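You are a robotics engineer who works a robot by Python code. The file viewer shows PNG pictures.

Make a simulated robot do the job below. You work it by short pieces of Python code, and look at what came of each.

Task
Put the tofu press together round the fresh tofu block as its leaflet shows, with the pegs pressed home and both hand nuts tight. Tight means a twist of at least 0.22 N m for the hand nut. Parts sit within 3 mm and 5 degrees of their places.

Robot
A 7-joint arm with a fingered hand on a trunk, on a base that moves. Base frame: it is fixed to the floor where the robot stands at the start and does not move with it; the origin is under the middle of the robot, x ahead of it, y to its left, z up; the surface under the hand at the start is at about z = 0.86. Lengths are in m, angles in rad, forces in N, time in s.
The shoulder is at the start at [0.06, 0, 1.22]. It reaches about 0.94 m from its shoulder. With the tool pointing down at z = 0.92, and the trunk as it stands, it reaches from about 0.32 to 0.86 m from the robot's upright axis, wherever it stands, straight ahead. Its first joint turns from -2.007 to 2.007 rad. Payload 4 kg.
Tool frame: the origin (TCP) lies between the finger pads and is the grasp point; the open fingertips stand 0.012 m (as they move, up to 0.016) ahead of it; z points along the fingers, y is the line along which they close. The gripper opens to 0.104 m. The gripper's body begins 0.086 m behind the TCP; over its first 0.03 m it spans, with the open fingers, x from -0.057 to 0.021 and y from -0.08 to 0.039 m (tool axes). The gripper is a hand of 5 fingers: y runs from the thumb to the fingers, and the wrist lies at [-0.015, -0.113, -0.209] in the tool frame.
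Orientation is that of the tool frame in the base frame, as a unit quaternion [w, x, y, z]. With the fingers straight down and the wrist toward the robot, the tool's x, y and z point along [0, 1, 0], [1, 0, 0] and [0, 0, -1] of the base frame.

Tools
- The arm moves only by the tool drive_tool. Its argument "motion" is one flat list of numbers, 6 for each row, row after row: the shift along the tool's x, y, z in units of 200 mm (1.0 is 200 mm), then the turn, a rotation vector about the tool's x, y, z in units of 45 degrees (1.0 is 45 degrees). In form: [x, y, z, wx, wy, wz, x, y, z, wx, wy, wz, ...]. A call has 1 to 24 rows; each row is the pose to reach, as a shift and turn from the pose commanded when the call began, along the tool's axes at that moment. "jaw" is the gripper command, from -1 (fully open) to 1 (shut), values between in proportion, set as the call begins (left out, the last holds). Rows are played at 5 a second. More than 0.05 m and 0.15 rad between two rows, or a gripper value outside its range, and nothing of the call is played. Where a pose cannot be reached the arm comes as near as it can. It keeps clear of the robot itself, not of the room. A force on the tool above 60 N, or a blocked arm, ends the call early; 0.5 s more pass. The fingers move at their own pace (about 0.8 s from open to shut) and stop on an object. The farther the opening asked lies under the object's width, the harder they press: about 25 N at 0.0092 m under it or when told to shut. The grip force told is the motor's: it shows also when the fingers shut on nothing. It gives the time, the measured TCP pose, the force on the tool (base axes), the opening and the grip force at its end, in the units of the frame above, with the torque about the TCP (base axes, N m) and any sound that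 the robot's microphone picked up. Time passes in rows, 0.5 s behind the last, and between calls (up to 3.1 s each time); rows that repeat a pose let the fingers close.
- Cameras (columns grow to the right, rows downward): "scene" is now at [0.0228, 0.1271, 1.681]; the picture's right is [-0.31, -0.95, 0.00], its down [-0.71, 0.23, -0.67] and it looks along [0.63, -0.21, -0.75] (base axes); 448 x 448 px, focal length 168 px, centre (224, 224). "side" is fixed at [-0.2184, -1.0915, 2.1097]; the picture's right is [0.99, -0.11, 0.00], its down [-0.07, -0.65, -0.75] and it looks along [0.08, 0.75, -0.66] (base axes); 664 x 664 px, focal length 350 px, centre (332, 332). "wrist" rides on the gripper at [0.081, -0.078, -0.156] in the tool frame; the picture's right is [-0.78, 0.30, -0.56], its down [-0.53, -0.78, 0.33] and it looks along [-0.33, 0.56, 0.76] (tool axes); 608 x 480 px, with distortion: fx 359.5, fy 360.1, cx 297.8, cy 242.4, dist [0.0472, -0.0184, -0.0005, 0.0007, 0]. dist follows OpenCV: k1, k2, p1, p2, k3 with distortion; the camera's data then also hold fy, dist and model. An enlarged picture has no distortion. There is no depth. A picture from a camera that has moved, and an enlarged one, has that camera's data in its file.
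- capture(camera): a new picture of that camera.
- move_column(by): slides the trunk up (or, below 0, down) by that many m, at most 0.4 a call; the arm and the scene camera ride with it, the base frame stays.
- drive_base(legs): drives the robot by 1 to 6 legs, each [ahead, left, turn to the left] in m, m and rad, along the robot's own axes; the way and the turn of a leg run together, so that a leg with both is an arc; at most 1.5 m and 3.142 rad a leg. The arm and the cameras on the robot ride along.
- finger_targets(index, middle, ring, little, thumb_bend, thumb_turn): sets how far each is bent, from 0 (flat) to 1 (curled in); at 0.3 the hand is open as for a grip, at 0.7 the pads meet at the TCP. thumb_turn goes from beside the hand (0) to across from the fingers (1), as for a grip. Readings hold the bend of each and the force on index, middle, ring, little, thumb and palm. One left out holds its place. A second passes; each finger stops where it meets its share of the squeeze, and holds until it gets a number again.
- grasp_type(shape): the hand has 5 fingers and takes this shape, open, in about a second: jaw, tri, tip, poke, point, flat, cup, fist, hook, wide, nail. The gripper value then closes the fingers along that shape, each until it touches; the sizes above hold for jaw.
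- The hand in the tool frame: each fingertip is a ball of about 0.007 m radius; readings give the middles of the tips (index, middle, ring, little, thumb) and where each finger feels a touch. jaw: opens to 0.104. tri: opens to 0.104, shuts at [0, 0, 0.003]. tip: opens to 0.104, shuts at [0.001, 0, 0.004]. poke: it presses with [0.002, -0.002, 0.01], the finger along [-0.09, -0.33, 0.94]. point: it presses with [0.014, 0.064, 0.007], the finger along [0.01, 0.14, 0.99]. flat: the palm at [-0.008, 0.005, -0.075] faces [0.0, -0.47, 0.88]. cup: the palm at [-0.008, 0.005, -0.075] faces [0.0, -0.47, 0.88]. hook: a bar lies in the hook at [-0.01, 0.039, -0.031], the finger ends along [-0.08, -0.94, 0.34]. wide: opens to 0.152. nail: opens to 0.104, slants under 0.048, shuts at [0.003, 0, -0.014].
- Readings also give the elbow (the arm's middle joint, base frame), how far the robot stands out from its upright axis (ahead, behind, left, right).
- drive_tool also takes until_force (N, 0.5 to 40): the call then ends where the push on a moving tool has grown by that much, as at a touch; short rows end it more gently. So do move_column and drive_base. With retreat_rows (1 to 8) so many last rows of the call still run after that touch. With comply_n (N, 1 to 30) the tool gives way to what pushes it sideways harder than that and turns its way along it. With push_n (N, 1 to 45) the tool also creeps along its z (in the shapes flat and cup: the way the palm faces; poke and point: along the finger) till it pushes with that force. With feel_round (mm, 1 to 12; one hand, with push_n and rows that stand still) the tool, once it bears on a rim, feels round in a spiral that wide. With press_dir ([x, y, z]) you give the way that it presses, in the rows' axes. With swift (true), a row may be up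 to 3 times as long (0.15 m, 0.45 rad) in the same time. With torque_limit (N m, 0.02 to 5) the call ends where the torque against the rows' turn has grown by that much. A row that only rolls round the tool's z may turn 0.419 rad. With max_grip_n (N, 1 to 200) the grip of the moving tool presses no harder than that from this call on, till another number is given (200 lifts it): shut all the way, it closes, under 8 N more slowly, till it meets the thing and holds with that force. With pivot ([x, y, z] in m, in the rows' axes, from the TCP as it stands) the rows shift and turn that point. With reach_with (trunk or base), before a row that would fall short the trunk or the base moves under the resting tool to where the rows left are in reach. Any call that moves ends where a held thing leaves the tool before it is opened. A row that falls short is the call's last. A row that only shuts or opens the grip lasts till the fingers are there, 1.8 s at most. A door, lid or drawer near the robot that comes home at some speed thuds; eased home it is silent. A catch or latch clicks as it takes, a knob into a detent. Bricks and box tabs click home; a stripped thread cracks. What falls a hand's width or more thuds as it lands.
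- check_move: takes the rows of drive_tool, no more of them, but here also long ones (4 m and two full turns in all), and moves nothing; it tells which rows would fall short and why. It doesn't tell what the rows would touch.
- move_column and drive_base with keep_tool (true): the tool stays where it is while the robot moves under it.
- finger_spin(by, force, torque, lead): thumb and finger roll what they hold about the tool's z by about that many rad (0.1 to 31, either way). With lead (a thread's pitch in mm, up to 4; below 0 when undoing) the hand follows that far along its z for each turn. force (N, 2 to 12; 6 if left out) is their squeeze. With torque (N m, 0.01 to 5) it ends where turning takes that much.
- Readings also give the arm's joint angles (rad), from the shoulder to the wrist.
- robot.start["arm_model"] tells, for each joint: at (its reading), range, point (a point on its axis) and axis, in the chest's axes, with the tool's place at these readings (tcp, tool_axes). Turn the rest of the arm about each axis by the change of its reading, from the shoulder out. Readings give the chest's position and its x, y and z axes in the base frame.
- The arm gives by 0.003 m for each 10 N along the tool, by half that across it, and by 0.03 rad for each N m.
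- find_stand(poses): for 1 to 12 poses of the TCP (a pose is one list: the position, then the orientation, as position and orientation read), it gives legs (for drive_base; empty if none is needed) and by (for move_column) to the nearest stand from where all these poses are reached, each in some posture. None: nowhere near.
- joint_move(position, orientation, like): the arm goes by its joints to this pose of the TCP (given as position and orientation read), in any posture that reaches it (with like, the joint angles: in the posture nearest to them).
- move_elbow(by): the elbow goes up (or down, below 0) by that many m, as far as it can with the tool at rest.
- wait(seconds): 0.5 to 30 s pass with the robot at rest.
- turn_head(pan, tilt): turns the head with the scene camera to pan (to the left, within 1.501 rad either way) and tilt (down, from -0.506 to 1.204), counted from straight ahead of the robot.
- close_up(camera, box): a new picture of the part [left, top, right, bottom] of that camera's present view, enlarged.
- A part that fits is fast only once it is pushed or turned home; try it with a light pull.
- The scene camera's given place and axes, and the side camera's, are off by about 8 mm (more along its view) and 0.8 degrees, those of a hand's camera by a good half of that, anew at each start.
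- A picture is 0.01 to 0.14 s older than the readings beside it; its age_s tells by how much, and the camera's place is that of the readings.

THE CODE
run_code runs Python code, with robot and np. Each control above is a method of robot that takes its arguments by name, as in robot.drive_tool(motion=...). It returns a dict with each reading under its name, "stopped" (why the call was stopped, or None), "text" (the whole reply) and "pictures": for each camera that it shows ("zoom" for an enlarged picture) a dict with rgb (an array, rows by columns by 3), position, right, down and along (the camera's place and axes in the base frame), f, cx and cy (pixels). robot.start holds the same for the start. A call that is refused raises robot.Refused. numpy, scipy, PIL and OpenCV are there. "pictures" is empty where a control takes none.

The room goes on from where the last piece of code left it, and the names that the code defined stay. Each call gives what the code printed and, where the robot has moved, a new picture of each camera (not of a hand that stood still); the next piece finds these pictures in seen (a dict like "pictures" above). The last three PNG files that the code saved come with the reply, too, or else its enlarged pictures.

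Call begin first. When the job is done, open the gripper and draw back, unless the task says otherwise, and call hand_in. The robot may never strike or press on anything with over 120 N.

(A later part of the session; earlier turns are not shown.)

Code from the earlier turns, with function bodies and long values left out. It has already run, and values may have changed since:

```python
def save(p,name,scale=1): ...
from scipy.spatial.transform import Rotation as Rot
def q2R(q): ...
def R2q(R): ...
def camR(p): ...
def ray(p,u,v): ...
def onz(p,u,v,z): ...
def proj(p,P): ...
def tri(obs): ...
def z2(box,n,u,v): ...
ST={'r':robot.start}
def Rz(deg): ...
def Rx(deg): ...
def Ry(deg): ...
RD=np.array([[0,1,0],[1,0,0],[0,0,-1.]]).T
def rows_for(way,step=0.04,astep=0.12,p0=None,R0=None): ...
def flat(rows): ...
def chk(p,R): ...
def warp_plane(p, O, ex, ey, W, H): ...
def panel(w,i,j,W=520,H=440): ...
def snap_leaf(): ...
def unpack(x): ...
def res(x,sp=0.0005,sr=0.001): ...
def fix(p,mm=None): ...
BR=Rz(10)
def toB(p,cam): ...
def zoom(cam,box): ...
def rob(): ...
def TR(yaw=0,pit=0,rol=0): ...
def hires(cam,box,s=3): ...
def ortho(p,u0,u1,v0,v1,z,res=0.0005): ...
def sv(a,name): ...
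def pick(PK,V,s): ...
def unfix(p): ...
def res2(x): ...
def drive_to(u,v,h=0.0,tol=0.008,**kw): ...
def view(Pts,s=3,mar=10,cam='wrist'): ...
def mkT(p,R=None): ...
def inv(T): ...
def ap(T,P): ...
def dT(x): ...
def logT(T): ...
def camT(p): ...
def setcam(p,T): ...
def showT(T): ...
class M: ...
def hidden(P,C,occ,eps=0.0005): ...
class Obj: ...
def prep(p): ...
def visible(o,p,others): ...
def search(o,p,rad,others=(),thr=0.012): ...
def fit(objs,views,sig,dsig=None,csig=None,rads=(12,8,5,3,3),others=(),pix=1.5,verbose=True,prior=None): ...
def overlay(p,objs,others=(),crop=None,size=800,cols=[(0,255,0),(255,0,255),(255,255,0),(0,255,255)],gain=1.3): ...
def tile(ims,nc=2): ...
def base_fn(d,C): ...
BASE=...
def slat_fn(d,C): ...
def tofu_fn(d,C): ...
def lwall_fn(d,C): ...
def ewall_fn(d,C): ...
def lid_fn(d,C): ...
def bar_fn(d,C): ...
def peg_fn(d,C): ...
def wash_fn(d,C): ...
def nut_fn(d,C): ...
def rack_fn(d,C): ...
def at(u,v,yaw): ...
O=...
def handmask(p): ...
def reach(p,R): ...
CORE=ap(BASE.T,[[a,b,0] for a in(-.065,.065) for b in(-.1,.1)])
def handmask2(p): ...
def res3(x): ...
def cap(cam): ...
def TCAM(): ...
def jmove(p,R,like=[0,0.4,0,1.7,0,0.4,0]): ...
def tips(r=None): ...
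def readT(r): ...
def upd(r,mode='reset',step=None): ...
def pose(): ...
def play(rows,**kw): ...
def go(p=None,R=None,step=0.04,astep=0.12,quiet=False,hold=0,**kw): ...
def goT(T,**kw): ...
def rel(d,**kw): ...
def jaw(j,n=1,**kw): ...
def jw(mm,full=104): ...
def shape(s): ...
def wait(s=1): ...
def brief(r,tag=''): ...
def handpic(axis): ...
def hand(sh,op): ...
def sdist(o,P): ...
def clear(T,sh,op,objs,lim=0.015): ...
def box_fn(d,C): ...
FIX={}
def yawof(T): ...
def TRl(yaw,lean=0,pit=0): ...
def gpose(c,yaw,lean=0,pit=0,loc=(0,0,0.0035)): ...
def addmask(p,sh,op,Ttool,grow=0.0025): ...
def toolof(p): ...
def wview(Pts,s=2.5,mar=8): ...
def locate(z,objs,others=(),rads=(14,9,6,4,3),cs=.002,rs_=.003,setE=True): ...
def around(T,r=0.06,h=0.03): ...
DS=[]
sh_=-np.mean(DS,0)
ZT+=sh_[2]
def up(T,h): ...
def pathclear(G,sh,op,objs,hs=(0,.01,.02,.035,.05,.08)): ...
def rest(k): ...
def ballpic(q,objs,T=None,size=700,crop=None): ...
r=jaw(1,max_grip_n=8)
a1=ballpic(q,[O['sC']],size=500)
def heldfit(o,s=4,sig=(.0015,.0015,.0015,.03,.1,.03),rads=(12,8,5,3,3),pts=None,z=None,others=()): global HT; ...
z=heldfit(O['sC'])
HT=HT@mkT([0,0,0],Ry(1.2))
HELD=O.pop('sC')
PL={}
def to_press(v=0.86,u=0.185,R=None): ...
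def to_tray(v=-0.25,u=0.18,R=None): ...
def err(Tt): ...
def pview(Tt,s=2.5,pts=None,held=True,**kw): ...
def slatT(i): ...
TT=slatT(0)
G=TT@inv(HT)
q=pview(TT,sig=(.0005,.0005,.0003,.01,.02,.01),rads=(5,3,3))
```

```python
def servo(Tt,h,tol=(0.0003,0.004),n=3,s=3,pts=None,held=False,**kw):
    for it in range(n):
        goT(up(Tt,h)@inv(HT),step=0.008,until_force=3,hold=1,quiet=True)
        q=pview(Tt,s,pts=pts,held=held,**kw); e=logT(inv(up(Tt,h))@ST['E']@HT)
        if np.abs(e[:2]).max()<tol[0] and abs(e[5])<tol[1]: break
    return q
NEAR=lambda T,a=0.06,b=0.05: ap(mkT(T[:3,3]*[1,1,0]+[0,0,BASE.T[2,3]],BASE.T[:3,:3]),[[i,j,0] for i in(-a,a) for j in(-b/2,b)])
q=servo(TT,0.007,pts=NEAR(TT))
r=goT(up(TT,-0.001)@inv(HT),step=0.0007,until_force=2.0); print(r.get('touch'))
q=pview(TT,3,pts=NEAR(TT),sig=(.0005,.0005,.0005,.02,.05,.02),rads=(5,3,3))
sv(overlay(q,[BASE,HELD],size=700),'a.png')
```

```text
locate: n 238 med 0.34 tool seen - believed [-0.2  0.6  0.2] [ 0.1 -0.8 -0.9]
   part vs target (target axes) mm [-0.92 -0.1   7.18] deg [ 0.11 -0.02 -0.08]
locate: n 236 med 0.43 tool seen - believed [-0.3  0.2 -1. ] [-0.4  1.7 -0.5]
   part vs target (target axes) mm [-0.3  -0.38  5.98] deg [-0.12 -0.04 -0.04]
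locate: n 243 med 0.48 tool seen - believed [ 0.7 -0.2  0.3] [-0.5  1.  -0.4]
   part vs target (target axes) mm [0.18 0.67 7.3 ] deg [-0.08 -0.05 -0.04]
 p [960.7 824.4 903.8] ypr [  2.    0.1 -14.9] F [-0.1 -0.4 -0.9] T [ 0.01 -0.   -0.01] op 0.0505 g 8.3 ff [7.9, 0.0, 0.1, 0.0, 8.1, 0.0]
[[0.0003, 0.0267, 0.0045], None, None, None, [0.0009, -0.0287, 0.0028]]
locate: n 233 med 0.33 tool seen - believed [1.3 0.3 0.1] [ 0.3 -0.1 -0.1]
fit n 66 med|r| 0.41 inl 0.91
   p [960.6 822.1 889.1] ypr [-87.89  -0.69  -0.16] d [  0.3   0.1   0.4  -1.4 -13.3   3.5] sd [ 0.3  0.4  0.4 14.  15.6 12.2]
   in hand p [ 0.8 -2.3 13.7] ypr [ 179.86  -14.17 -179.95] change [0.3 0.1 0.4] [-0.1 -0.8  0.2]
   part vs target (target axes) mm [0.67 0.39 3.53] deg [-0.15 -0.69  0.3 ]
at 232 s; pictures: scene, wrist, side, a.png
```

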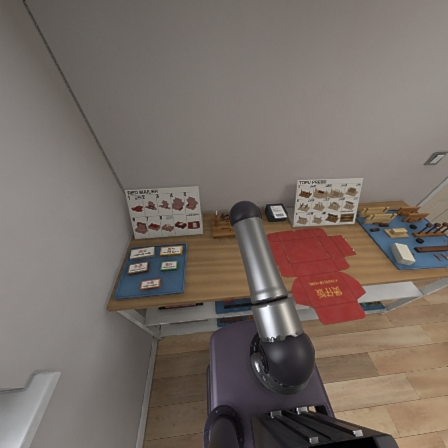

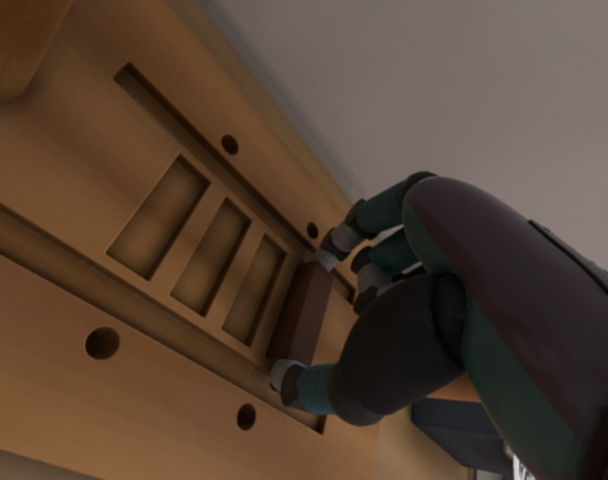

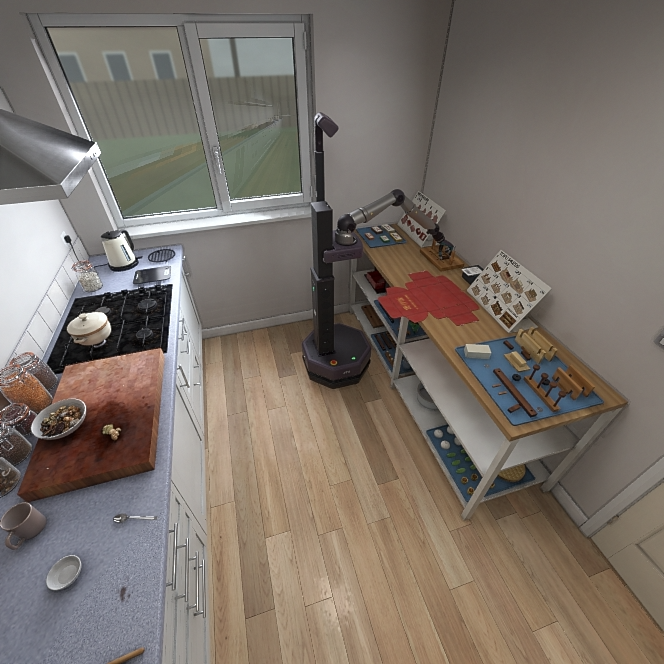

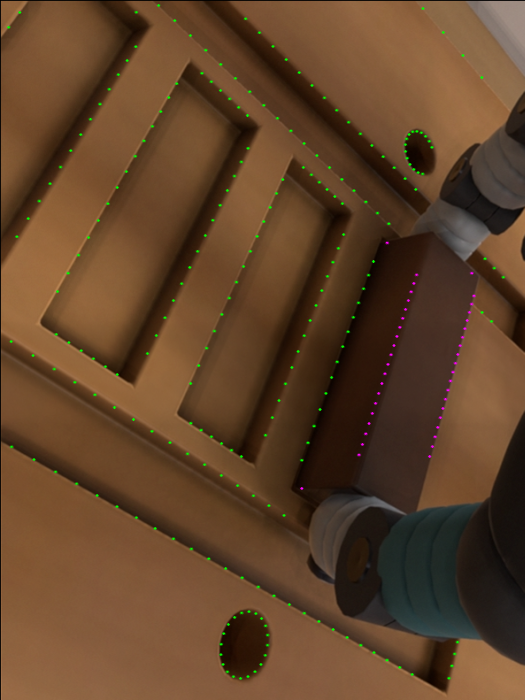

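```python
print(r['text']); print(r['stopped'])
r2=wait(1); brief(r2)
q=pview(TT,3,pts=NEAR(TT),held=False)
```

```text
t: 232.3
position: [0.8029, 0.9787, 0.9038]
orientation: [0.1, 0.624, 0.771, -0.082]
ft_force: [0.0, -0.4, -0.9]
ft_torque: [0.01, 0.0, -0.01]
opening: 0.0505
gripper_force: 8.3
shape: tip
bend: [0.51, 1.0, 1.0, 1.0, 0.5, 1.0]
finger forces: [7.9, 0.0, 0.1, 0.0, 8.1, 0.0]
fingertips: [[-0.0007, 0.0313, 0.0034], [-0.0091, -0.002, -0.0595], [-0.0252, -0.0049, -0.0658], [-0.0363, -0.0054, -0.0691], [-0.0005, -0.0341, 0.0031]]
touch: [[0.0003, 0.0267, 0.0045], -, -, -, [0.0009, -0.0287, 0.0028]]
joint angles: [-0.129, 1.257, -0.271, 1.018, -0.037, 0.236, 0.042]
elbow: [0.4078, 0.9895, 1.3299]
joints allow a turn about the tool's z of: [1.222, -1.047]
trunk travel left (down, up): [-0.8, 0.19]
robot x, y, heading: [0.0333, 0.8781, 0.178]
stands out: [0.832, 0.276, 0.276, 0.276]
chest position: [0.0344, 0.8805, 1.2194]
chest axes: [[0.9846, 0.1746, -0.0023], [-0.1746, 0.9846, -0.0007], [0.0022, 0.0011, 1.0]]
head pan, tilt: [-0.098, 0.801]
stopped in row 9: the force on the tool changed by as much as was asked; the commanded pose now lies on the row's line, as far along as the tool got
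stopped in row 9: the force on the tool changed by as much as was asked; the commanded pose now lies on the row's line, as far along as the tool got
 p [960.8 824.4 904. ] ypr [  1.9   0.1 -14.9] F [ 0.3 -0.8  0. ] T [-0.01  0.02 -0.02] op 0.0505 g 8.2 ff [7.7, 0.0, 0.0, 0.1, 8.2, 0.1]
    >> mean force: [-0.14, -0.06, -0.31]
locate: n 232 med 0.36 tool seen - believed [0.1 0.  0.3] [ 0.1  0.2 -0.1]
   part vs target (target axes) mm [0.67 0.46 3.73] deg [-0.17 -0.69  0.29]
at 233 s; pictures: scene, wrist, side, 428_zoom.png, 429_zoom.png
```

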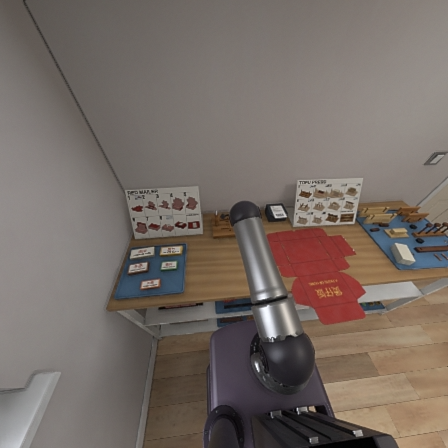

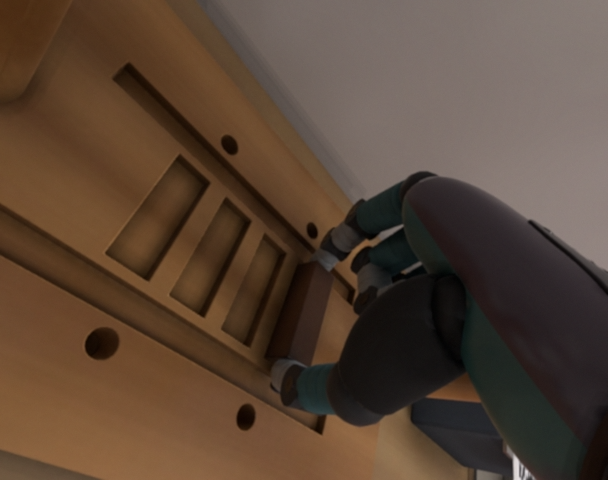

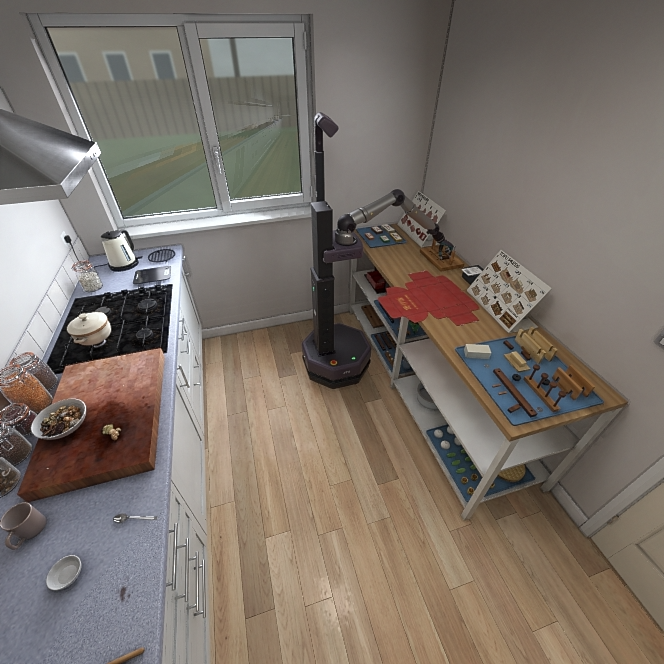

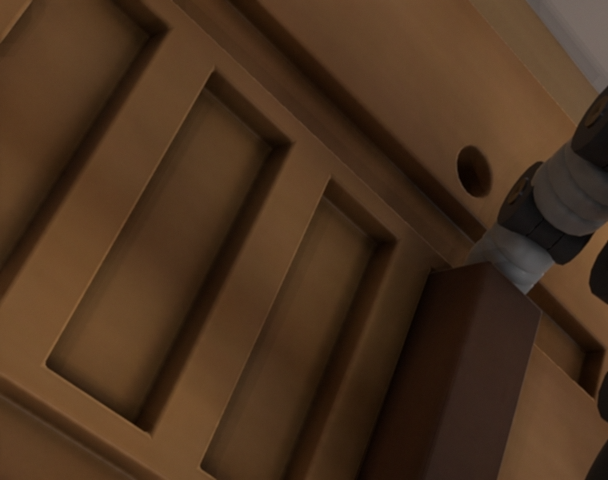

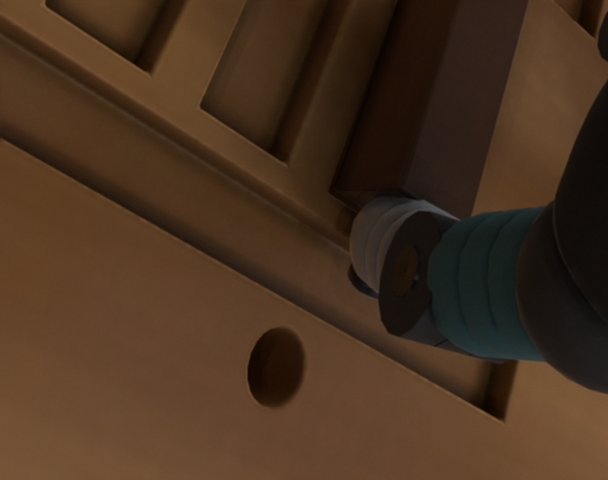

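```python
def brief(r,tag=''):
    T=readT(r); e=Rot.from_matrix(T[:3,:3]@RD.T).as_euler('ZYX',degrees=True)
    s='%s p %s ypr %s F %s T %s op %s g %s ff %s'%(tag,(T[:3,3]*1000).round(1),e.round(1),(BR.T@np.array(r.get('mean force',r['ft_force']))).round(1),(BR.T@np.array(r['ft_torque'])).round(2),r.get('opening'),r.get('gripper_force'),r.get('finger forces'))
    known=('t','position','orientation','ft_force','ft_torque','opening','gripper_force','shape','bend','finger forces','fingertips','touch','joint angles','elbow',"joints allow a turn about the tool's z of",'trunk travel left (down, up)','robot x, y, heading','stands out','chest position','chest axes','head pan, tilt','mean force')
    ex=[l.replace("; the commanded pose now lies on the row's line, as far along as the tool got",'') for l in r['text'].split('\n') if l.split(':')[0] not in known and l.strip()]
    print(s+(('\n    >> '+' | '.join(ex)[:600]) if ex else ''))
def blank(): sv(np.zeros((8,8,3),np.uint8),'a.png')
def seated(o,Tt,q,sig=(.002,.002,.003,.1,.15,.05),rads=(14,9,6,4,3),others=()):
    fit(o,[q],sig,rads=rads,others=[BASE]+list(others)); e=logT(inv(Tt)@o.T); print('   PLACED vs target mm',(e[:3]*1000).round(2),'deg',np.degrees(e[3:]).round(2)); return e
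rel([0,0.0004,0],quiet=True)
r=jaw(jw(64)); brief(r)
rel([0,0,0.06],step=0.01)
HELD.T=TT.copy()
z=wview(NEAR(TT),3); q,dd=locate(z,[BASE],others=[HELD]); seated(HELD,TT,q)
sv(overlay(q,[BASE,HELD],size=700),'a.png')
```

```text
p [962.5 825.1 904.2] ypr [  2.    0.1 -14.9] F [-0.  -0.2  0.4] T [0.02 0.03 0.  ] op 0.0644 g 0.0 ff [0.0, 0.0, 0.1, 0.1, 0.0, 0.0]
 p [961.1 825.9 962.8] ypr [  2.    0.1 -14.9] F [-0.5  0.3 -0.9] T [-0.04 -0.01  0.01] op 0.0644 g 0.1 ff [0.1, 0.1, 0.1, 0.0, 0.0, 0.0]
locate: n 282 med 0.40 tool seen - believed [-0.5 -0.  -0.3] [ 0.   0.3 -0.2]
fit n 74 med|r| 0.24 inl 0.97
   p [960.2 822.  884.4] ypr [-88.44   1.71  -0.44] d [ 0.7 -0.  -1.2 -7.7 29.8 -4.2] sd [ 1.1  0.7  1.4 19.1 20.1 14. ]
   PLACED vs target mm [ 0.73 -0.03 -1.2 ] deg [-0.44  1.71 -0.24]
at 237 s; pictures: scene, wrist, side, a.png
```

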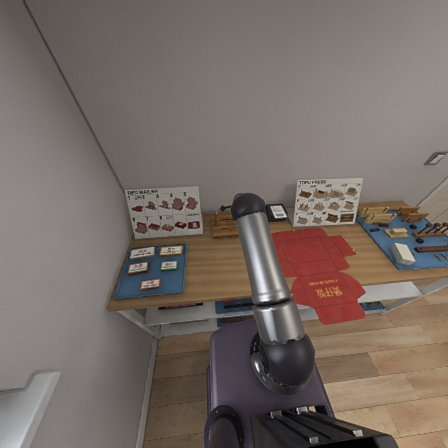

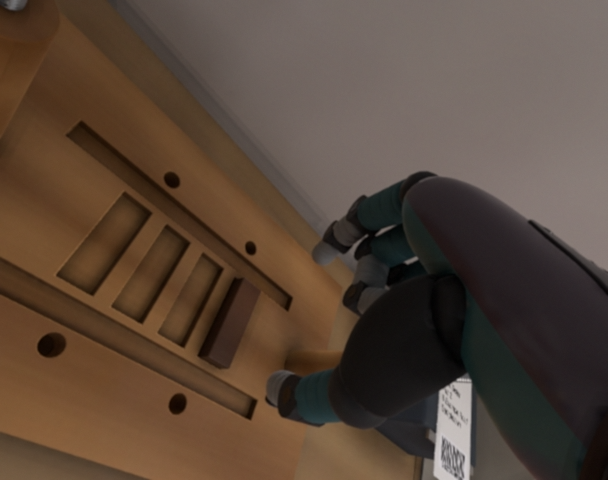

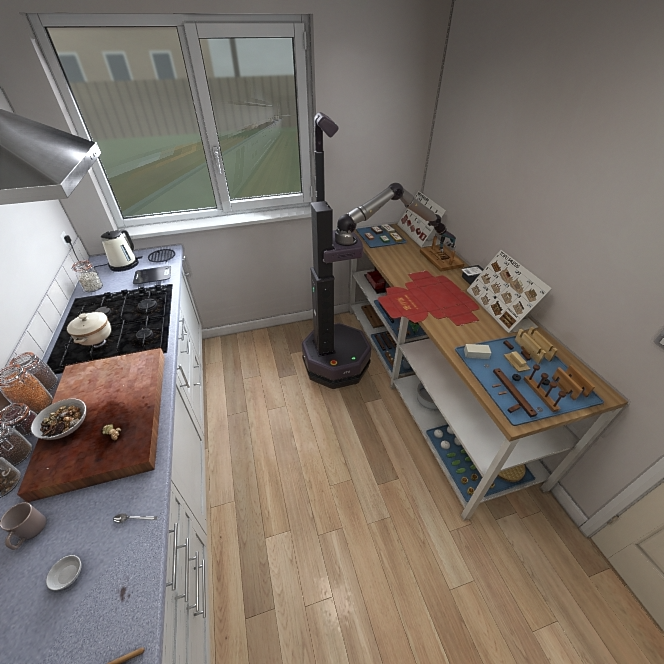

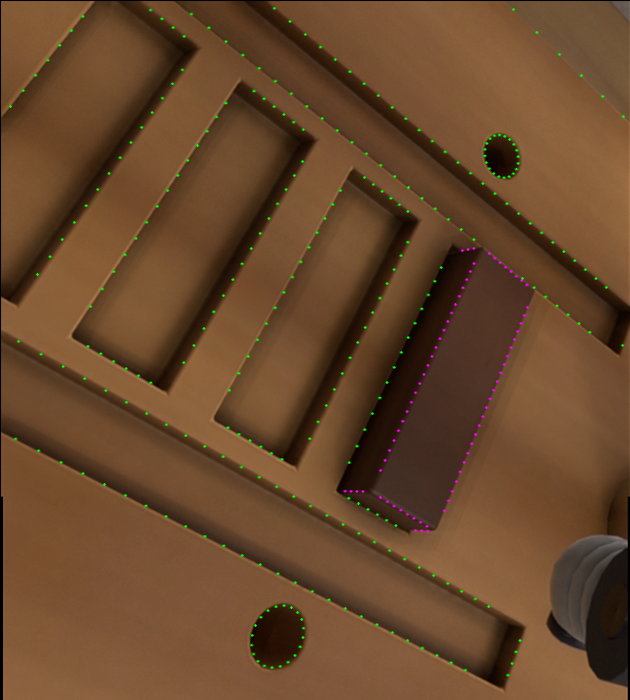

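```python
HELD.T=TT.copy(); PL['s0']=HELD
def approach(k,Gf,sh,op,h=0.025,r=0.07,refit=(.001,.001,.0002,1e-4,1e-4,.02),zhi=1.05,s=2):
    G=Gf(); print('clear',pathclear(G,sh,op,rest(k)))
    if ST['r']['shape']!=sh: shape(sh)
    H=G.copy(); H[2,3]=max(zhi,G[2,3]+h)
    assert reach(H[:3,3],H[:3,:3]); goT(H,quiet=True,jaw=jw(op,152 if sh=='wide' else 104))
    assert reach(G[:3,3],G[:3,:3])
    r_=goT(up(G,h),step=0.025,until_force=4,hold=1); assert not r_['stopped']
    z=wview(around(O[k].T,r),s); q,dd=locate(z,list(O.values()),others=FIX.values())
    fit(O[k],[q],refit,rads=(6,4,3,3),others=list(O.values())+list(FIX.values())); print('J',ST['r']['joint angles'],'elbow',ST['r']['elbow']); return q
def close_on(k,Gf,grip=8,r=0.07,sig=(.002,.002,.0002,.005,.02,.03),s=2,adj=True):
    global HT,HELD
    G=Gf(); r_=goT(G,step=0.005,until_force=4,hold=1); assert not r_['stopped']
    if adj:
        z=wview(around(O[k].T,r),s); q,dd=locate(z,list(O.values()),others=FIX.values())
        if np.linalg.norm(G[:3,3]-ST['E'][:3,3])>0.0005: goT(G,quiet=True,hold=1)
    r_=jaw(1,max_grip_n=grip); brief(r_); print('   touch',r_.get('touch'))
    z=wview(around(O[k].T,r),s); q,dd=locate(z,[o for a,o in O.items() if a!=k],others=[O[k]]+list(FIX.values()))
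    fit(O[k],[q],sig,rads=(8,5,3,3),others=list(O.values())+list(FIX.values()))
    HT=inv(ST['E'])@O[k].T; print('in hand',showT(HT)); HELD=O.pop(k); return q
to_tray(-0.15)
Gf=lambda: gpose(ap(O['sA'].T,[0,0,0.0108]),yawof(O['sA'].T)+90,0,loc=(0,-0.001,0.0035))
q=approach('sA',Gf,'tip',64)
sv(ballpic(q,[O['sA'],FIX['rimL']],size=700,crop=around(O['sA'].T,0.07)),'a.png')
```

```text
robot (array([ 0.1607, -0.1453,  1.2198]), np.float64(0.689692527727102))
robot (array([ 0.1801, -0.1512,  1.2195]), np.float64(-0.05541257548728673))
clear {'rimL': (3.3, [0, 39, 4], 0)}
 p [829.8 -34.6 906.7] ypr [93.1  0.1  0. ] F [0.8 0.1 0.8] T [0.02 0.05 0.  ] op 0.0644 g 0.1 ff [0.1, 0.0, 0.0, 0.0, 0.1, 0.1]
locate: n 170 med 0.22 tool seen - believed [-1.1  0.4  0.1] [-0.2  0.1  1.4]
fit n 99 med|r| 0.25 inl 1.00
   p [831.4 -35.2 865.3] ypr [ 3.18  0.   -0.  ] d [ 0.  -0.1  0.   0.   0.   2.5] sd [0.1 0.2 0.2 0.1 0.1 7.2]
J [0.347, 1.407, 0.829, 0.969, -0.216, 0.988, -1.609] elbow [0.5996, -0.171, 1.277]
at 257 s; pictures: scene, wrist, side, a.png
```

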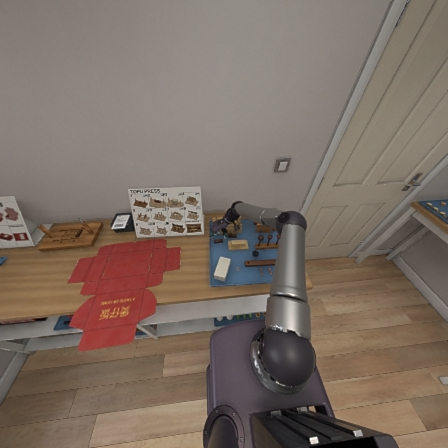

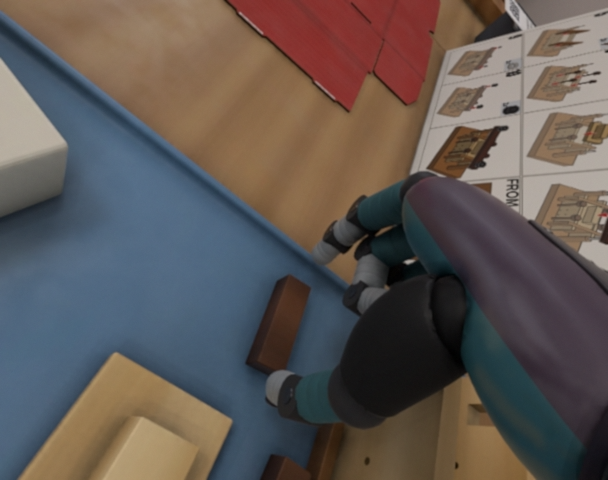

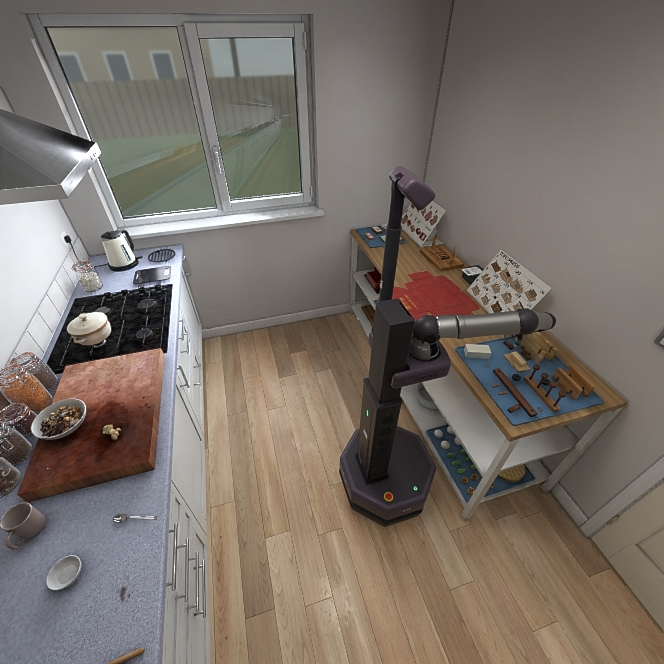

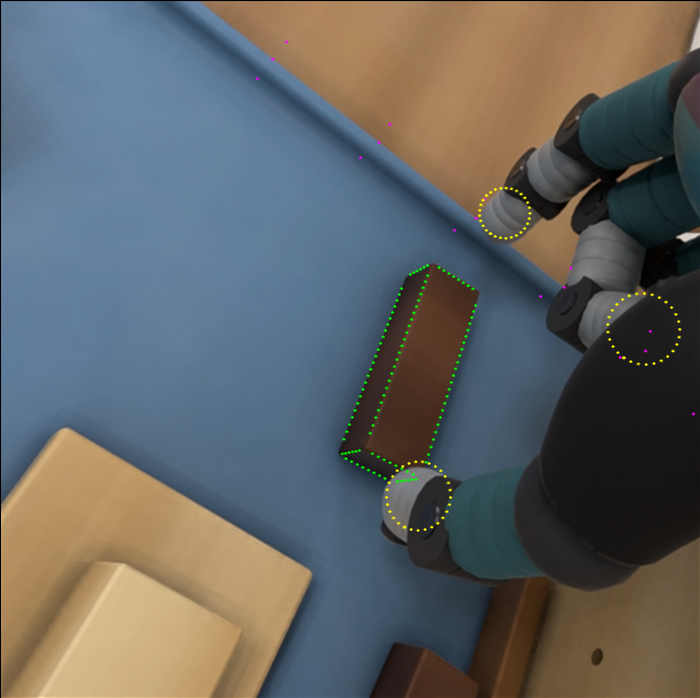

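```python
def lift_check(h=0.02,**kw):
    r_=rel([0,0,h],step=0.004,until_force=6); return heldfit(HELD,**kw)
def place_slat(i,flip=False):
    global TT
    TT=slatT(i)
    if (TT@inv(HT))[0,1]<0: TT=TT@mkT([0,0,0],Rz(180))
    G=TT@inv(HT); goT(up(G,0.17),quiet=True); r_=goT(up(G,0.02),step=0.025,until_force=4,hold=1); assert not r_['stopped']
    q=pview(TT,3,pts=NEAR(TT),sig=(.0004,.0004,.0002,.01,.03,.01),rads=(5,3,3))
    q=servo(TT,0.007,pts=NEAR(TT),n=2,tol=(0.0005,0.006))
    r_=goT(up(TT,0.0)@inv(HT),step=0.0007,until_force=2.5)
    q=pview(TT,3,pts=NEAR(TT),sig=(.0004,.0004,.0004,.02,.05,.02),rads=(5,3,3)); return q
def release_slat(i):
    jaw(jw(64)); rel([0,0,0.06],step=0.01,quiet=True); HELD.T=TT.copy()
    z=wview(NEAR(TT),3); q,dd=locate(z,[BASE]+list(PL.values()),others=[HELD]); seated(HELD,TT,q,others=PL.values())
    sv(overlay(q,[BASE,HELD],others=PL.values(),size=600),'a.png')
q=close_on('sA',Gf); z=lift_check(sig=(.0005,.0005,.0003,.01,.05,.01))
to_press(R=TR(0,0))
q=place_slat(1)
e=logT(inv(TT)@ST['E']@HT)
if e[2]<0.0043: release_slat(1)
else: sv(overlay(q,[BASE,HELD],others=PL.values(),size=600),'a.png')
```

```text
p [834.6 -33.7 879.6] ypr [93.   0.1  0. ] F [ 0.3 -0.2 -0.6] T [-0.   -0.01 -0.05] op 0.0644 g 0.1 ff [0.1, 0.1, 0.0, 0.0, 0.0, 0.0]
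locate: n 160 med 0.27 tool seen - believed [0.1 0.6 0.5] [-0.  -0.5  0.2]
 p [833.8 -35.8 879.1] ypr [93.  -0.3 -0.2] F [0.1 0.1 0.2] T [0.03 0.   0.02] op 0.0502 g 8.6 ff [7.4, 0.0, 0.0, 0.0, 7.5, 0.0]
   touch [[0.0007, 0.0281, 0.0043], None, None, None, [0.0006, -0.0279, 0.0027]]
locate: n 66 med 0.26 tool seen - believed [-0.2 -0.  -0.3] [ 0.4  0.2 -0.1]
fit n 73 med|r| 0.16 inl 0.95
   p [831.  -35.4 865.3] ypr [ 3.26  0.42 -0.01] d [-0.4 -0.2 -0.  -0.2  7.3  1.4] sd [ 0.2  0.6  0.2  5.  13.3  8.4]
in hand p [ 0.3 -1.1 13.9] ypr [179.9   -0.42 179.93]
 p [833.1 -34.3 897.8] ypr [93.  -0.3 -0.2] F [-0.1 -0.6 -0.3] T [ 0.02 -0.02  0.01] op 0.0502 g 7.7 ff [7.4, 0.0, 0.1, 0.1, 7.5, 0.0]
fit n 68 med|r| 0.24 inl 0.99
   p [830.8 -35.3 884.9] ypr [ 3.19  3.72 -0.  ] d [-0.3  0.1 -0.1 -0.7 58.  -0.9] sd [0.2 0.4 0.3 8.8 8.9 5.7]
   in hand p [ 0.6 -1.  14. ] ypr [179.96  -3.74 179.89] change [-0.3  0.1 -0.1] [-0.   3.3 -0.1]
robot (array([0.1526, 0.8429, 1.2187]), np.float64(0.10190885701386954))
robot (array([0.1848, 0.8608, 1.2184]), np.float64(0.06705922828795963))
[0.103, 0.288, 0.068, 2.063, 0.065, 0.143, -0.11] [0.1921, 0.8967, 1.5562]
 p [961.5 851.5 918.5] ypr [ 1.9 -0.1 -3.8] F [-0.1  0.4 -0.5] T [-0.01 -0.01  0.01] op 0.05 g 8.1 ff [7.7, 0.0, 0.0, 0.0, 7.8, 0.1]
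locate: n 252 med 0.34 tool seen - believed [ 0.1 -0.4 -0.2] [-0.4  0.5  1.3]
fit n 73 med|r| 0.48 inl 0.95
   p [960.  850.8 904.9] ypr [-88.26  -1.84   0.15] d [  0.1  -0.   -0.    2.2 -31.9  -3.3] sd [ 0.2  0.3  0.2  8.8 11.8  6.4]
   in hand p [ 0.6 -1.  14. ] ypr [-179.86   -1.91 -179.99] change [ 0.1 -0.  -0. ] [ 0.1 -1.8 -0.2]
   part vs target (target axes) mm [ 0.94  0.7  19.28] deg [ 0.15 -1.84 -0.07]
locate: n 253 med 0.35 tool seen - believed [ 1.  -1.2 -0.4] [-1.   0.3  0.2]
   part vs target (target axes) mm [1.32 1.05 6.58] deg [ 0.01 -0.09 -0.01]
locate: n 254 med 0.31 tool seen - believed [ 0.  -0.5  0.3] [-0.5  0.2 -0.3]
   part vs target (target axes) mm [ 0.58 -0.02  7.41] deg [ 0.01 -0.06 -0.04]
 p [960.2 851.3 903.4] ypr [ 1.7 -0.1 -2.1] F [-0.8 -1.   0.3] T [ 0.02  0.02 -0.06] op 0.0505 g 7.8 ff [7.2, 0.1, 0.0, 0.1, 7.6, 0.1]
    >> stopped in row 9: the force on the tool changed by as much as was asked
locate: n 261 med 0.35 tool seen - believed [-0.5  0.2  0.6] [-0.6  0.6  1.4]
fit n 73 med|r| 0.27 inl 0.77
   p [959.5 851.3 889.7] ypr [-88.08  -1.16   0.13] d [  0.1  -0.1   0.1  -0.7 -16.3   4.3] sd [ 0.2  0.3  0.3 14.9 12.4  8.7]
   in hand p [ 0.4 -1.1 14. ] ypr [179.89  -0.98 179.97] change [ 0.1 -0.1  0.1] [-0.  -0.9  0.2]
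   part vs target (target axes) mm [0.46 0.19 4.05] deg [ 0.13 -1.16  0.11]
locate: n 364 med 0.51 tool seen - believed [ 0.4  0.3 -0.6] [ 0.4 -0.2  0.3]
fit n 76 med|r| 0.20 inl 0.89
   p [959.7 851.5 885.3] ypr [-88.44  -0.18  -1.01] d [  0.2   0.4  -0.3 -17.7  -3.2  -4.4] sd [ 1.   0.9  1.7 23.3 28.9 11.3]
   PLACED vs target mm [ 0.23  0.39 -0.27] deg [-1.01 -0.18 -0.25]
at 290 s; pictures: scene, wrist, side, a.png
```

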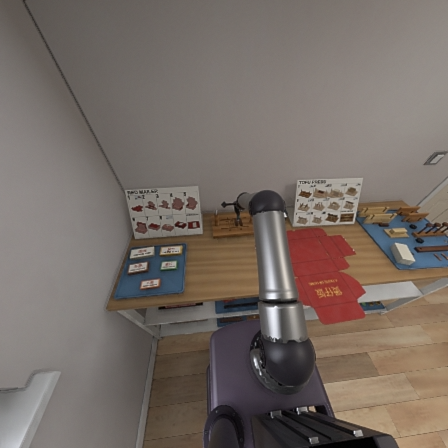

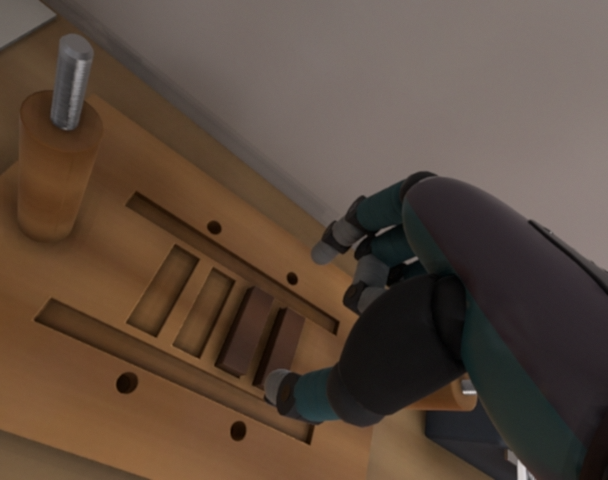

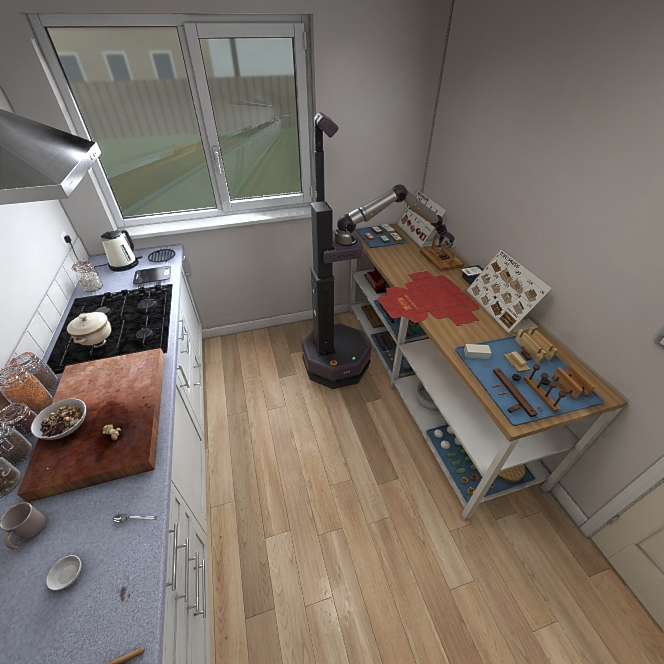

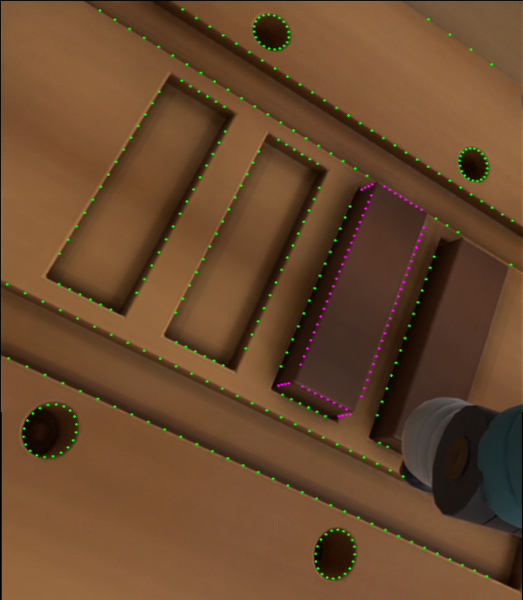

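```python
HELD.T=TT.copy(); PL['s1']=HELD
to_tray(-0.08)
Gf=lambda: gpose(ap(O['sB'].T,[0,0,0.0112]),yawof(O['sB'].T)-90,-4,loc=(0,-0.001,0.0035))
q=approach('sB',Gf,'tip',64,r=0.09)
sv(ballpic(q,[O['sB'],O['lid'],O['w1']],size=600,crop=around(O['sB'].T,0.08)),'a.png')
```

```text
robot (array([ 0.15  , -0.073 ,  1.2195]), np.float64(-0.45007395568258524))
robot (array([ 0.1802, -0.0802,  1.2184]), np.float64(0.003001225143695052))
clear {'w1h-1': (7.3, [0, -39, 3], 0)}
 p [ 862.8 -124.5  907.5] ypr [-96.2  -0.1   4. ] F [ 0.3 -0.6 -0.2] T [0.01 0.03 0.  ] op 0.0662 g 0.1 ff [0.0, 0.0, 0.1, 0.1, 0.0, 0.1]
locate: n 475 med 0.41 tool seen - believed [-0.4 -0.5  0.4] [-0.9  0.9  0.6]
fit n 26 med|r| 0.10 inl 1.00
   p [ 864.2 -124.7  865.5] ypr [-6.18  0.   -0.  ] d [ 0.1 -0.  -0.  -0.   0.   0.1] sd [ 0.2  0.5  0.2  0.1  0.1 12.5]
J [-0.51, 1.445, -0.934, 0.979, 0.344, 1.047, 1.735] elbow [0.517, 0.1794, 1.2635]
at 310 s; pictures: scene, wrist, side, a.png
```

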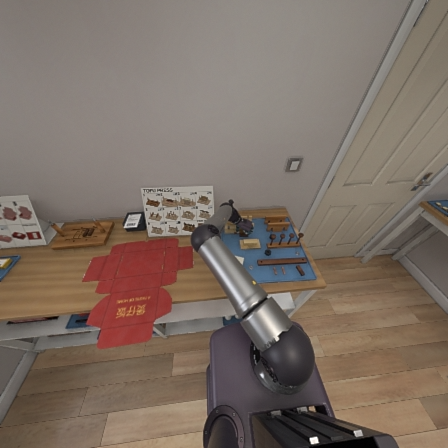

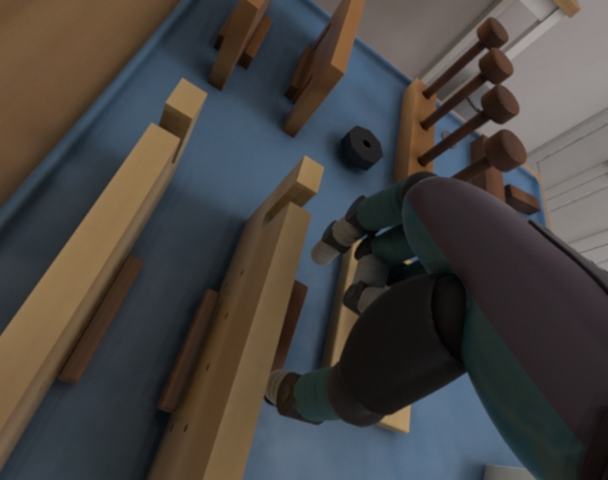

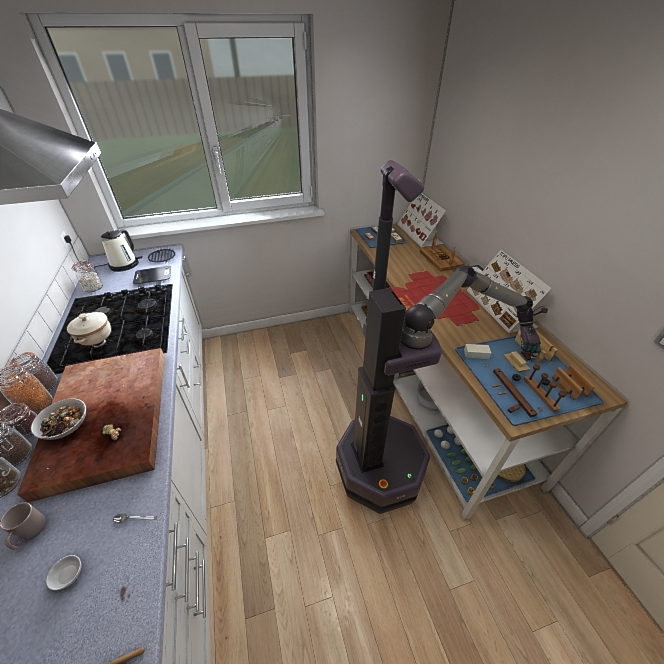

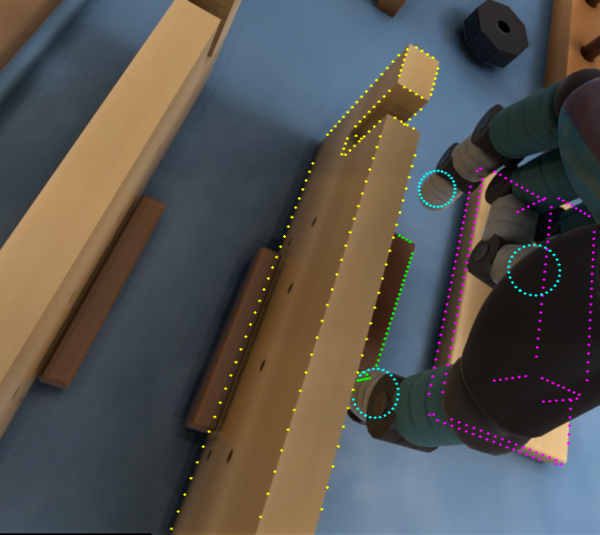

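```python
q=close_on('sB',Gf,r=0.09,sig=(.001,.001,.0002,.005,.02,.02))
r=rel([0,0,0.08],step=0.008,until_force=5)
z=heldfit(HELD,sig=(.001,.001,.0003,.01,.03,.02))
to_press(R=TR(0,0))
q=place_slat(2)
e=logT(inv(TT)@ST['E']@HT)
if e[2]<0.0043: release_slat(2)
else: sv(overlay(q,[BASE,HELD],others=PL.values(),size=600),'a.png')
```

```text
p [ 864.6 -124.3  878.2] ypr [-96.3  -0.1   4. ] F [-0.2 -0.4  0.9] T [ 0.01  0.03 -0.03] op 0.0662 g 0.1 ff [0.0, 0.0, 0.0, 0.0, 0.1, 0.1]
locate: n 480 med 0.40 tool seen - believed [ 0.7 -0.2 -0.4] [-0.8  0.6 -0.4]
 p [ 863.7 -123.5  879.7] ypr [-95.9   0.4   4. ] F [0.1 0.  0.1] T [-0.02 -0.03  0.02] op 0.0503 g 7.9 ff [7.5, 0.0, 0.0, 0.0, 7.4, 0.1]
   touch [[0.0002, 0.0284, 0.0045], None, None, None, [-0.0002, -0.0284, 0.0033]]
locate: n 471 med 0.48 tool seen - believed [-0.2  0.  -0.4] [ 4.1 -0.4  6.9]
fit n 16 med|r| 0.04 inl 1.00
   p [ 864.1 -124.7  865.5] ypr [-6.23 -0.01 -0.  ] d [-0.   0.   0.  -0.  -0.1 -0.9] sd [ 0.3  1.   0.2  5.  19.6 15.3]
in hand p [-0.5 -0.9 14.2] ypr [  0.49  -3.99 179.69]
 p [ 865.9 -124.5  960.4] ypr [-95.9   0.4   4. ] F [ 0.2  0.3 -0.1] T [ 0.01 -0.   -0.02] op 0.0503 g 8.1 ff [7.5, 0.0, 0.0, 0.1, 7.4, 0.0]
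fit n 72 med|r| 0.24 inl 1.00
   p [ 864.6 -124.4  945.7] ypr [-6.35  1.14 -0.01] d [-0.2  0.5  0.  -0.3 20.2 -1.9] sd [0.1 0.3 0.3 9.2 8.3 4.8]
   in hand p [-0.7 -1.4 14.2] ypr [  0.6   -5.15 179.66] change [-0.2  0.5  0. ] [-0.   1.2 -0.1]
robot (array([0.1559, 0.8599, 1.2123]), np.float64(0.003001225143695052))
robot (array([0.1832, 0.8595, 1.2118]), np.float64(0.003001225143695052))
[0.042, 0.271, 0.01, 2.058, 0.066, 0.168, -0.091] [0.1832, 0.8964, 1.5498]
 p [960.7 881.3 921. ] ypr [2.4 0.3 5.2] F [-0.1  0.9  0.4] T [ 0.03  0.01 -0.01] op 0.0501 g 7.2 ff [7.4, 0.0, 0.0, 0.0, 7.3, 0.1]
locate: n 222 med 0.51 tool seen - believed [1.1 0.4 0.4] [ 0.3 -0.5  0.8]
fit n 71 med|r| 0.50 inl 0.90
   p [959.7 881.6 906.4] ypr [91.98 -1.45 -0.  ] d [  0.1   0.1  -0.    0.4 -24.5   2.3] sd [ 0.2  0.3  0.2  9.4 11.   5.8]
   in hand p [-0.6 -1.5 14.2] ypr [  0.46  -3.75 179.69] change [ 0.1  0.1 -0. ] [ 0.  -1.4  0.1]
   part vs target (target axes) mm [ 0.89 -1.36 20.81] deg [-0.   -1.45  0.17]
locate: n 220 med 0.57 tool seen - believed [ 0.1 -1.4 -0.8] [ 0.   0.7 -1.8]
   part vs target (target axes) mm [-1.71 -0.11  6.09] deg [ 0.07 -0.02 -0.15]
locate: n 217 med 0.41 tool seen - believed [ 0.2 -0.2 -0.4] [-0.2  0.2  1.4]
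   part vs target (target axes) mm [-0.16 -0.15  6.6 ] deg [0.   0.02 0.1 ]
 p [960.2 880.8 903.2] ypr [2.6 0.2 3.7] F [-0.2  0.2  1.7] T [ 0.01 -0.02  0.  ] op 0.0503 g 8.6 ff [7.9, 0.0, 0.0, 0.1, 7.8, 0.0]
    >> stopped in row 10: the force on the tool changed by as much as was asked
locate: n 202 med 0.43 tool seen - believed [ 0.2  0.4 -0.5] [ 0.2  0.5 -0. ]
fit n 69 med|r| 0.26 inl 0.99
   p [958.9 880.6 888.3] ypr [92.11  1.17 -0.17] d [-0.5 -0.   0.2 -0.3 20.6  1.1] sd [ 0.2  0.4  0.3 17.2 11.7  8.2]
   in hand p [-1.1 -1.5 13.9] ypr [  0.41  -4.93 179.68] change [-0.5 -0.   0.2] [-0.   1.2  0.1]
   part vs target (target axes) mm [-0.12 -0.5   2.71] deg [-0.17  1.17  0.3 ]
locate: n 287 med 0.37 tool seen - believed [-0.8  0.4 -0.8] [ 0.5  0.5 -0.6]
fit n 76 med|r| 0.13 inl 0.96
   p [958.9 880.2 885.7] ypr [91.67  0.23  0.  ] d [-0.5 -0.5  0.1  0.1  4.1 -2.4] sd [ 0.9  0.9  1.7 24.6 32.4  9.8]
   PLACED vs target mm [-0.54 -0.48  0.07] deg [ 0.    0.23 -0.14]
at 346 s; pictures: scene, wrist, side, a.png
```

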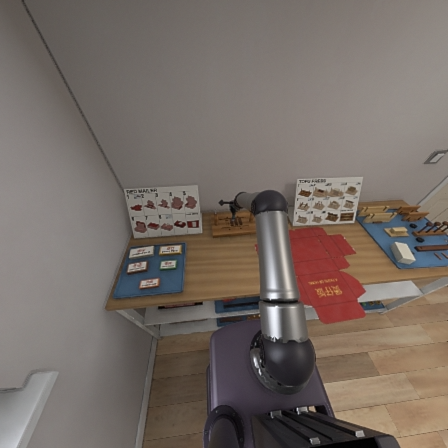

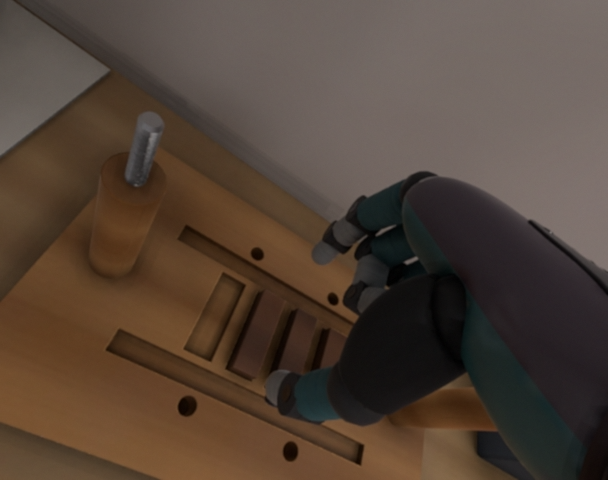

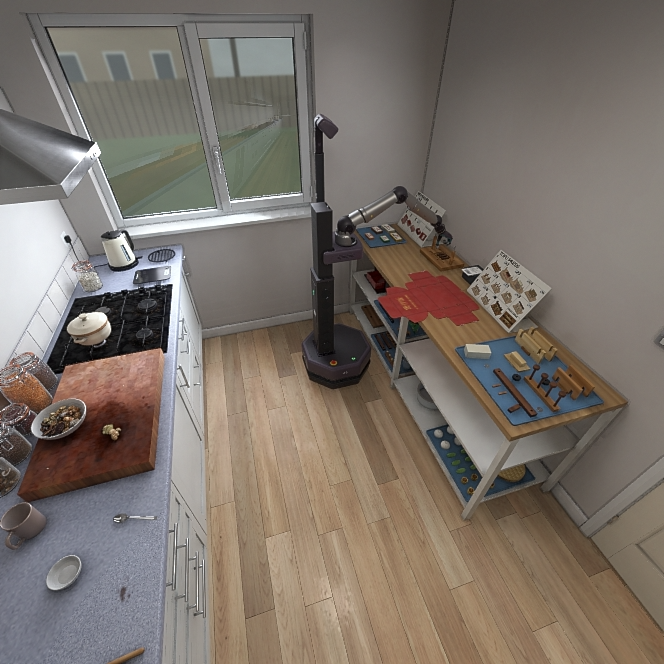

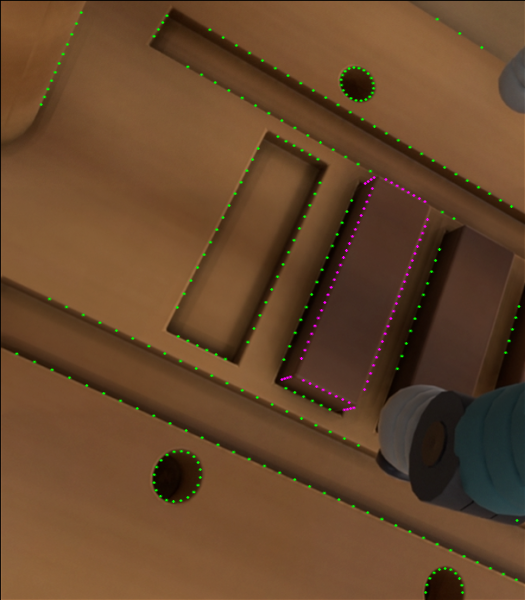

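```python
HELD.T=TT.copy(); PL['s2']=HELD
to_tray(-0.36,0.14)
Gf=lambda: gpose(ap(O['sD'].T,[0,0,0.0108]),yawof(O['sD'].T),0,loc=(0,-0.0005,0.0035))
q=approach('sD',Gf,'tip',30,r=0.08)
a1=ballpic(q,[O['sD'],O['bar'],FIX['rimF'],FIX['rimR']],size=500,crop=around(O['sD'].T,0.07))
q=close_on('sD',Gf,r=0.08,sig=(.002,.002,.0002,.005,.02,.05))
rel([0,0,0.03],step=0.008,until_force=5)
TT=at(0.597,-0.378,yawof(HELD.T)+77.5)
goT(up(TT,0.03)@inv(HT),quiet=True); z=heldfit(HELD,sig=(.001,.001,.0005,.03,.1,.03))
sv(tile([a1,ballpic(z,[HELD],toolof(z),size=500)]),'a.png')
```

```text
robot (array([ 0.1435, -0.3718,  1.2121]), np.float64(0.34020537228384207))
robot (array([ 0.1387, -0.361 ,  1.2135]), np.float64(-0.0497693224816711))
clear {}
 p [ 595.1 -380.8  905.9] ypr [-79.5  -0.1   0.1] F [ 0.3 -0.6  0.1] T [ 0.01 -0.01  0.01] op 0.0323 g 0.1 ff [0.1, 0.1, 0.0, 0.1, 0.1, 0.0]
locate: n 249 med 0.40 tool seen - believed [ 0.4 -1.5 -0.9] [-0.3 -0.5  2. ]
fit n 80 med|r| 0.35 inl 0.97
   p [ 595.2 -379.7  865.9] ypr [-79.71   0.     0.  ] d [-0.  -0.1 -0.   0.   0.  -3.5] sd [0.2 0.2 0.2 0.1 0.1 9.2]
J [-0.956, 1.131, -0.866, 1.979, 0.33, 0.424, 1.496] elbow [0.3938, -0.0323, 1.3611]
 p [ 595.3 -379.1  881.9] ypr [-79.5  -0.1   0.1] F [-0.8 -0.4  0.9] T [-0.   -0.01  0.02] op 0.0323 g 0.1 ff [0.1, 0.0, 0.0, 0.1, 0.0, 0.0]
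locate: n 249 med 0.43 tool seen - believed [ 0.4 -0.1  0.4] [ 0.4 -0.7  3.7]
 p [ 595.8 -377.7  880.2] ypr [-80.1   0.1  -0.5] F [ 0.2 -0.   0.2] T [ 0.01 -0.05  0.  ] op 0.0137 g 8.5 ff [7.2, 0.0, 0.0, 0.1, 7.3, 0.1]
   touch [[0.0008, 0.0073, 0.0039], None, None, None, [0.0003, -0.0105, 0.0019]]
locate: n 166 med 0.20 tool seen - believed [-0.1 -0.6 -1.1] [ 0.   0.1 -1.7]
fit n 57 med|r| 0.42 inl 0.93
   p [ 595.4 -377.8  865.9] ypr [-79.21  -0.18   0.  ] d [-1.9  0.5 -0.   0.1 -3.1  8.8] sd [ 0.3  0.3  0.2  4.9 16.3 11.2]
in hand p [ 0.7 -3.  13.3] ypr [  89.38    0.17 -179.94]
 p [ 595.8 -378.   909.4] ypr [-80.1   0.1  -0.5] F [-0.1  0.4 -0.2] T [-0.02  0.    0.  ] op 0.0137 g 8.3 ff [7.1, 0.0, 0.0, 0.0, 7.3, 0.0]
fit n 58 med|r| 0.56 inl 0.78
   p [ 597.4 -377.3  895.7] ypr [-2.26 -1.35  0.57] d [  0.2   0.2  -0.1   9.7 -24.   -8.3] sd [ 0.3  0.3  0.5 14.8 15.   9.5]
   in hand p [ 0.9 -2.7 13.4] ypr [  89.86    1.55 -179.38] change [ 0.2  0.2 -0.1] [ 0.6 -1.4 -0.5]
at 376 s; pictures: scene, wrist, side, a.png
```

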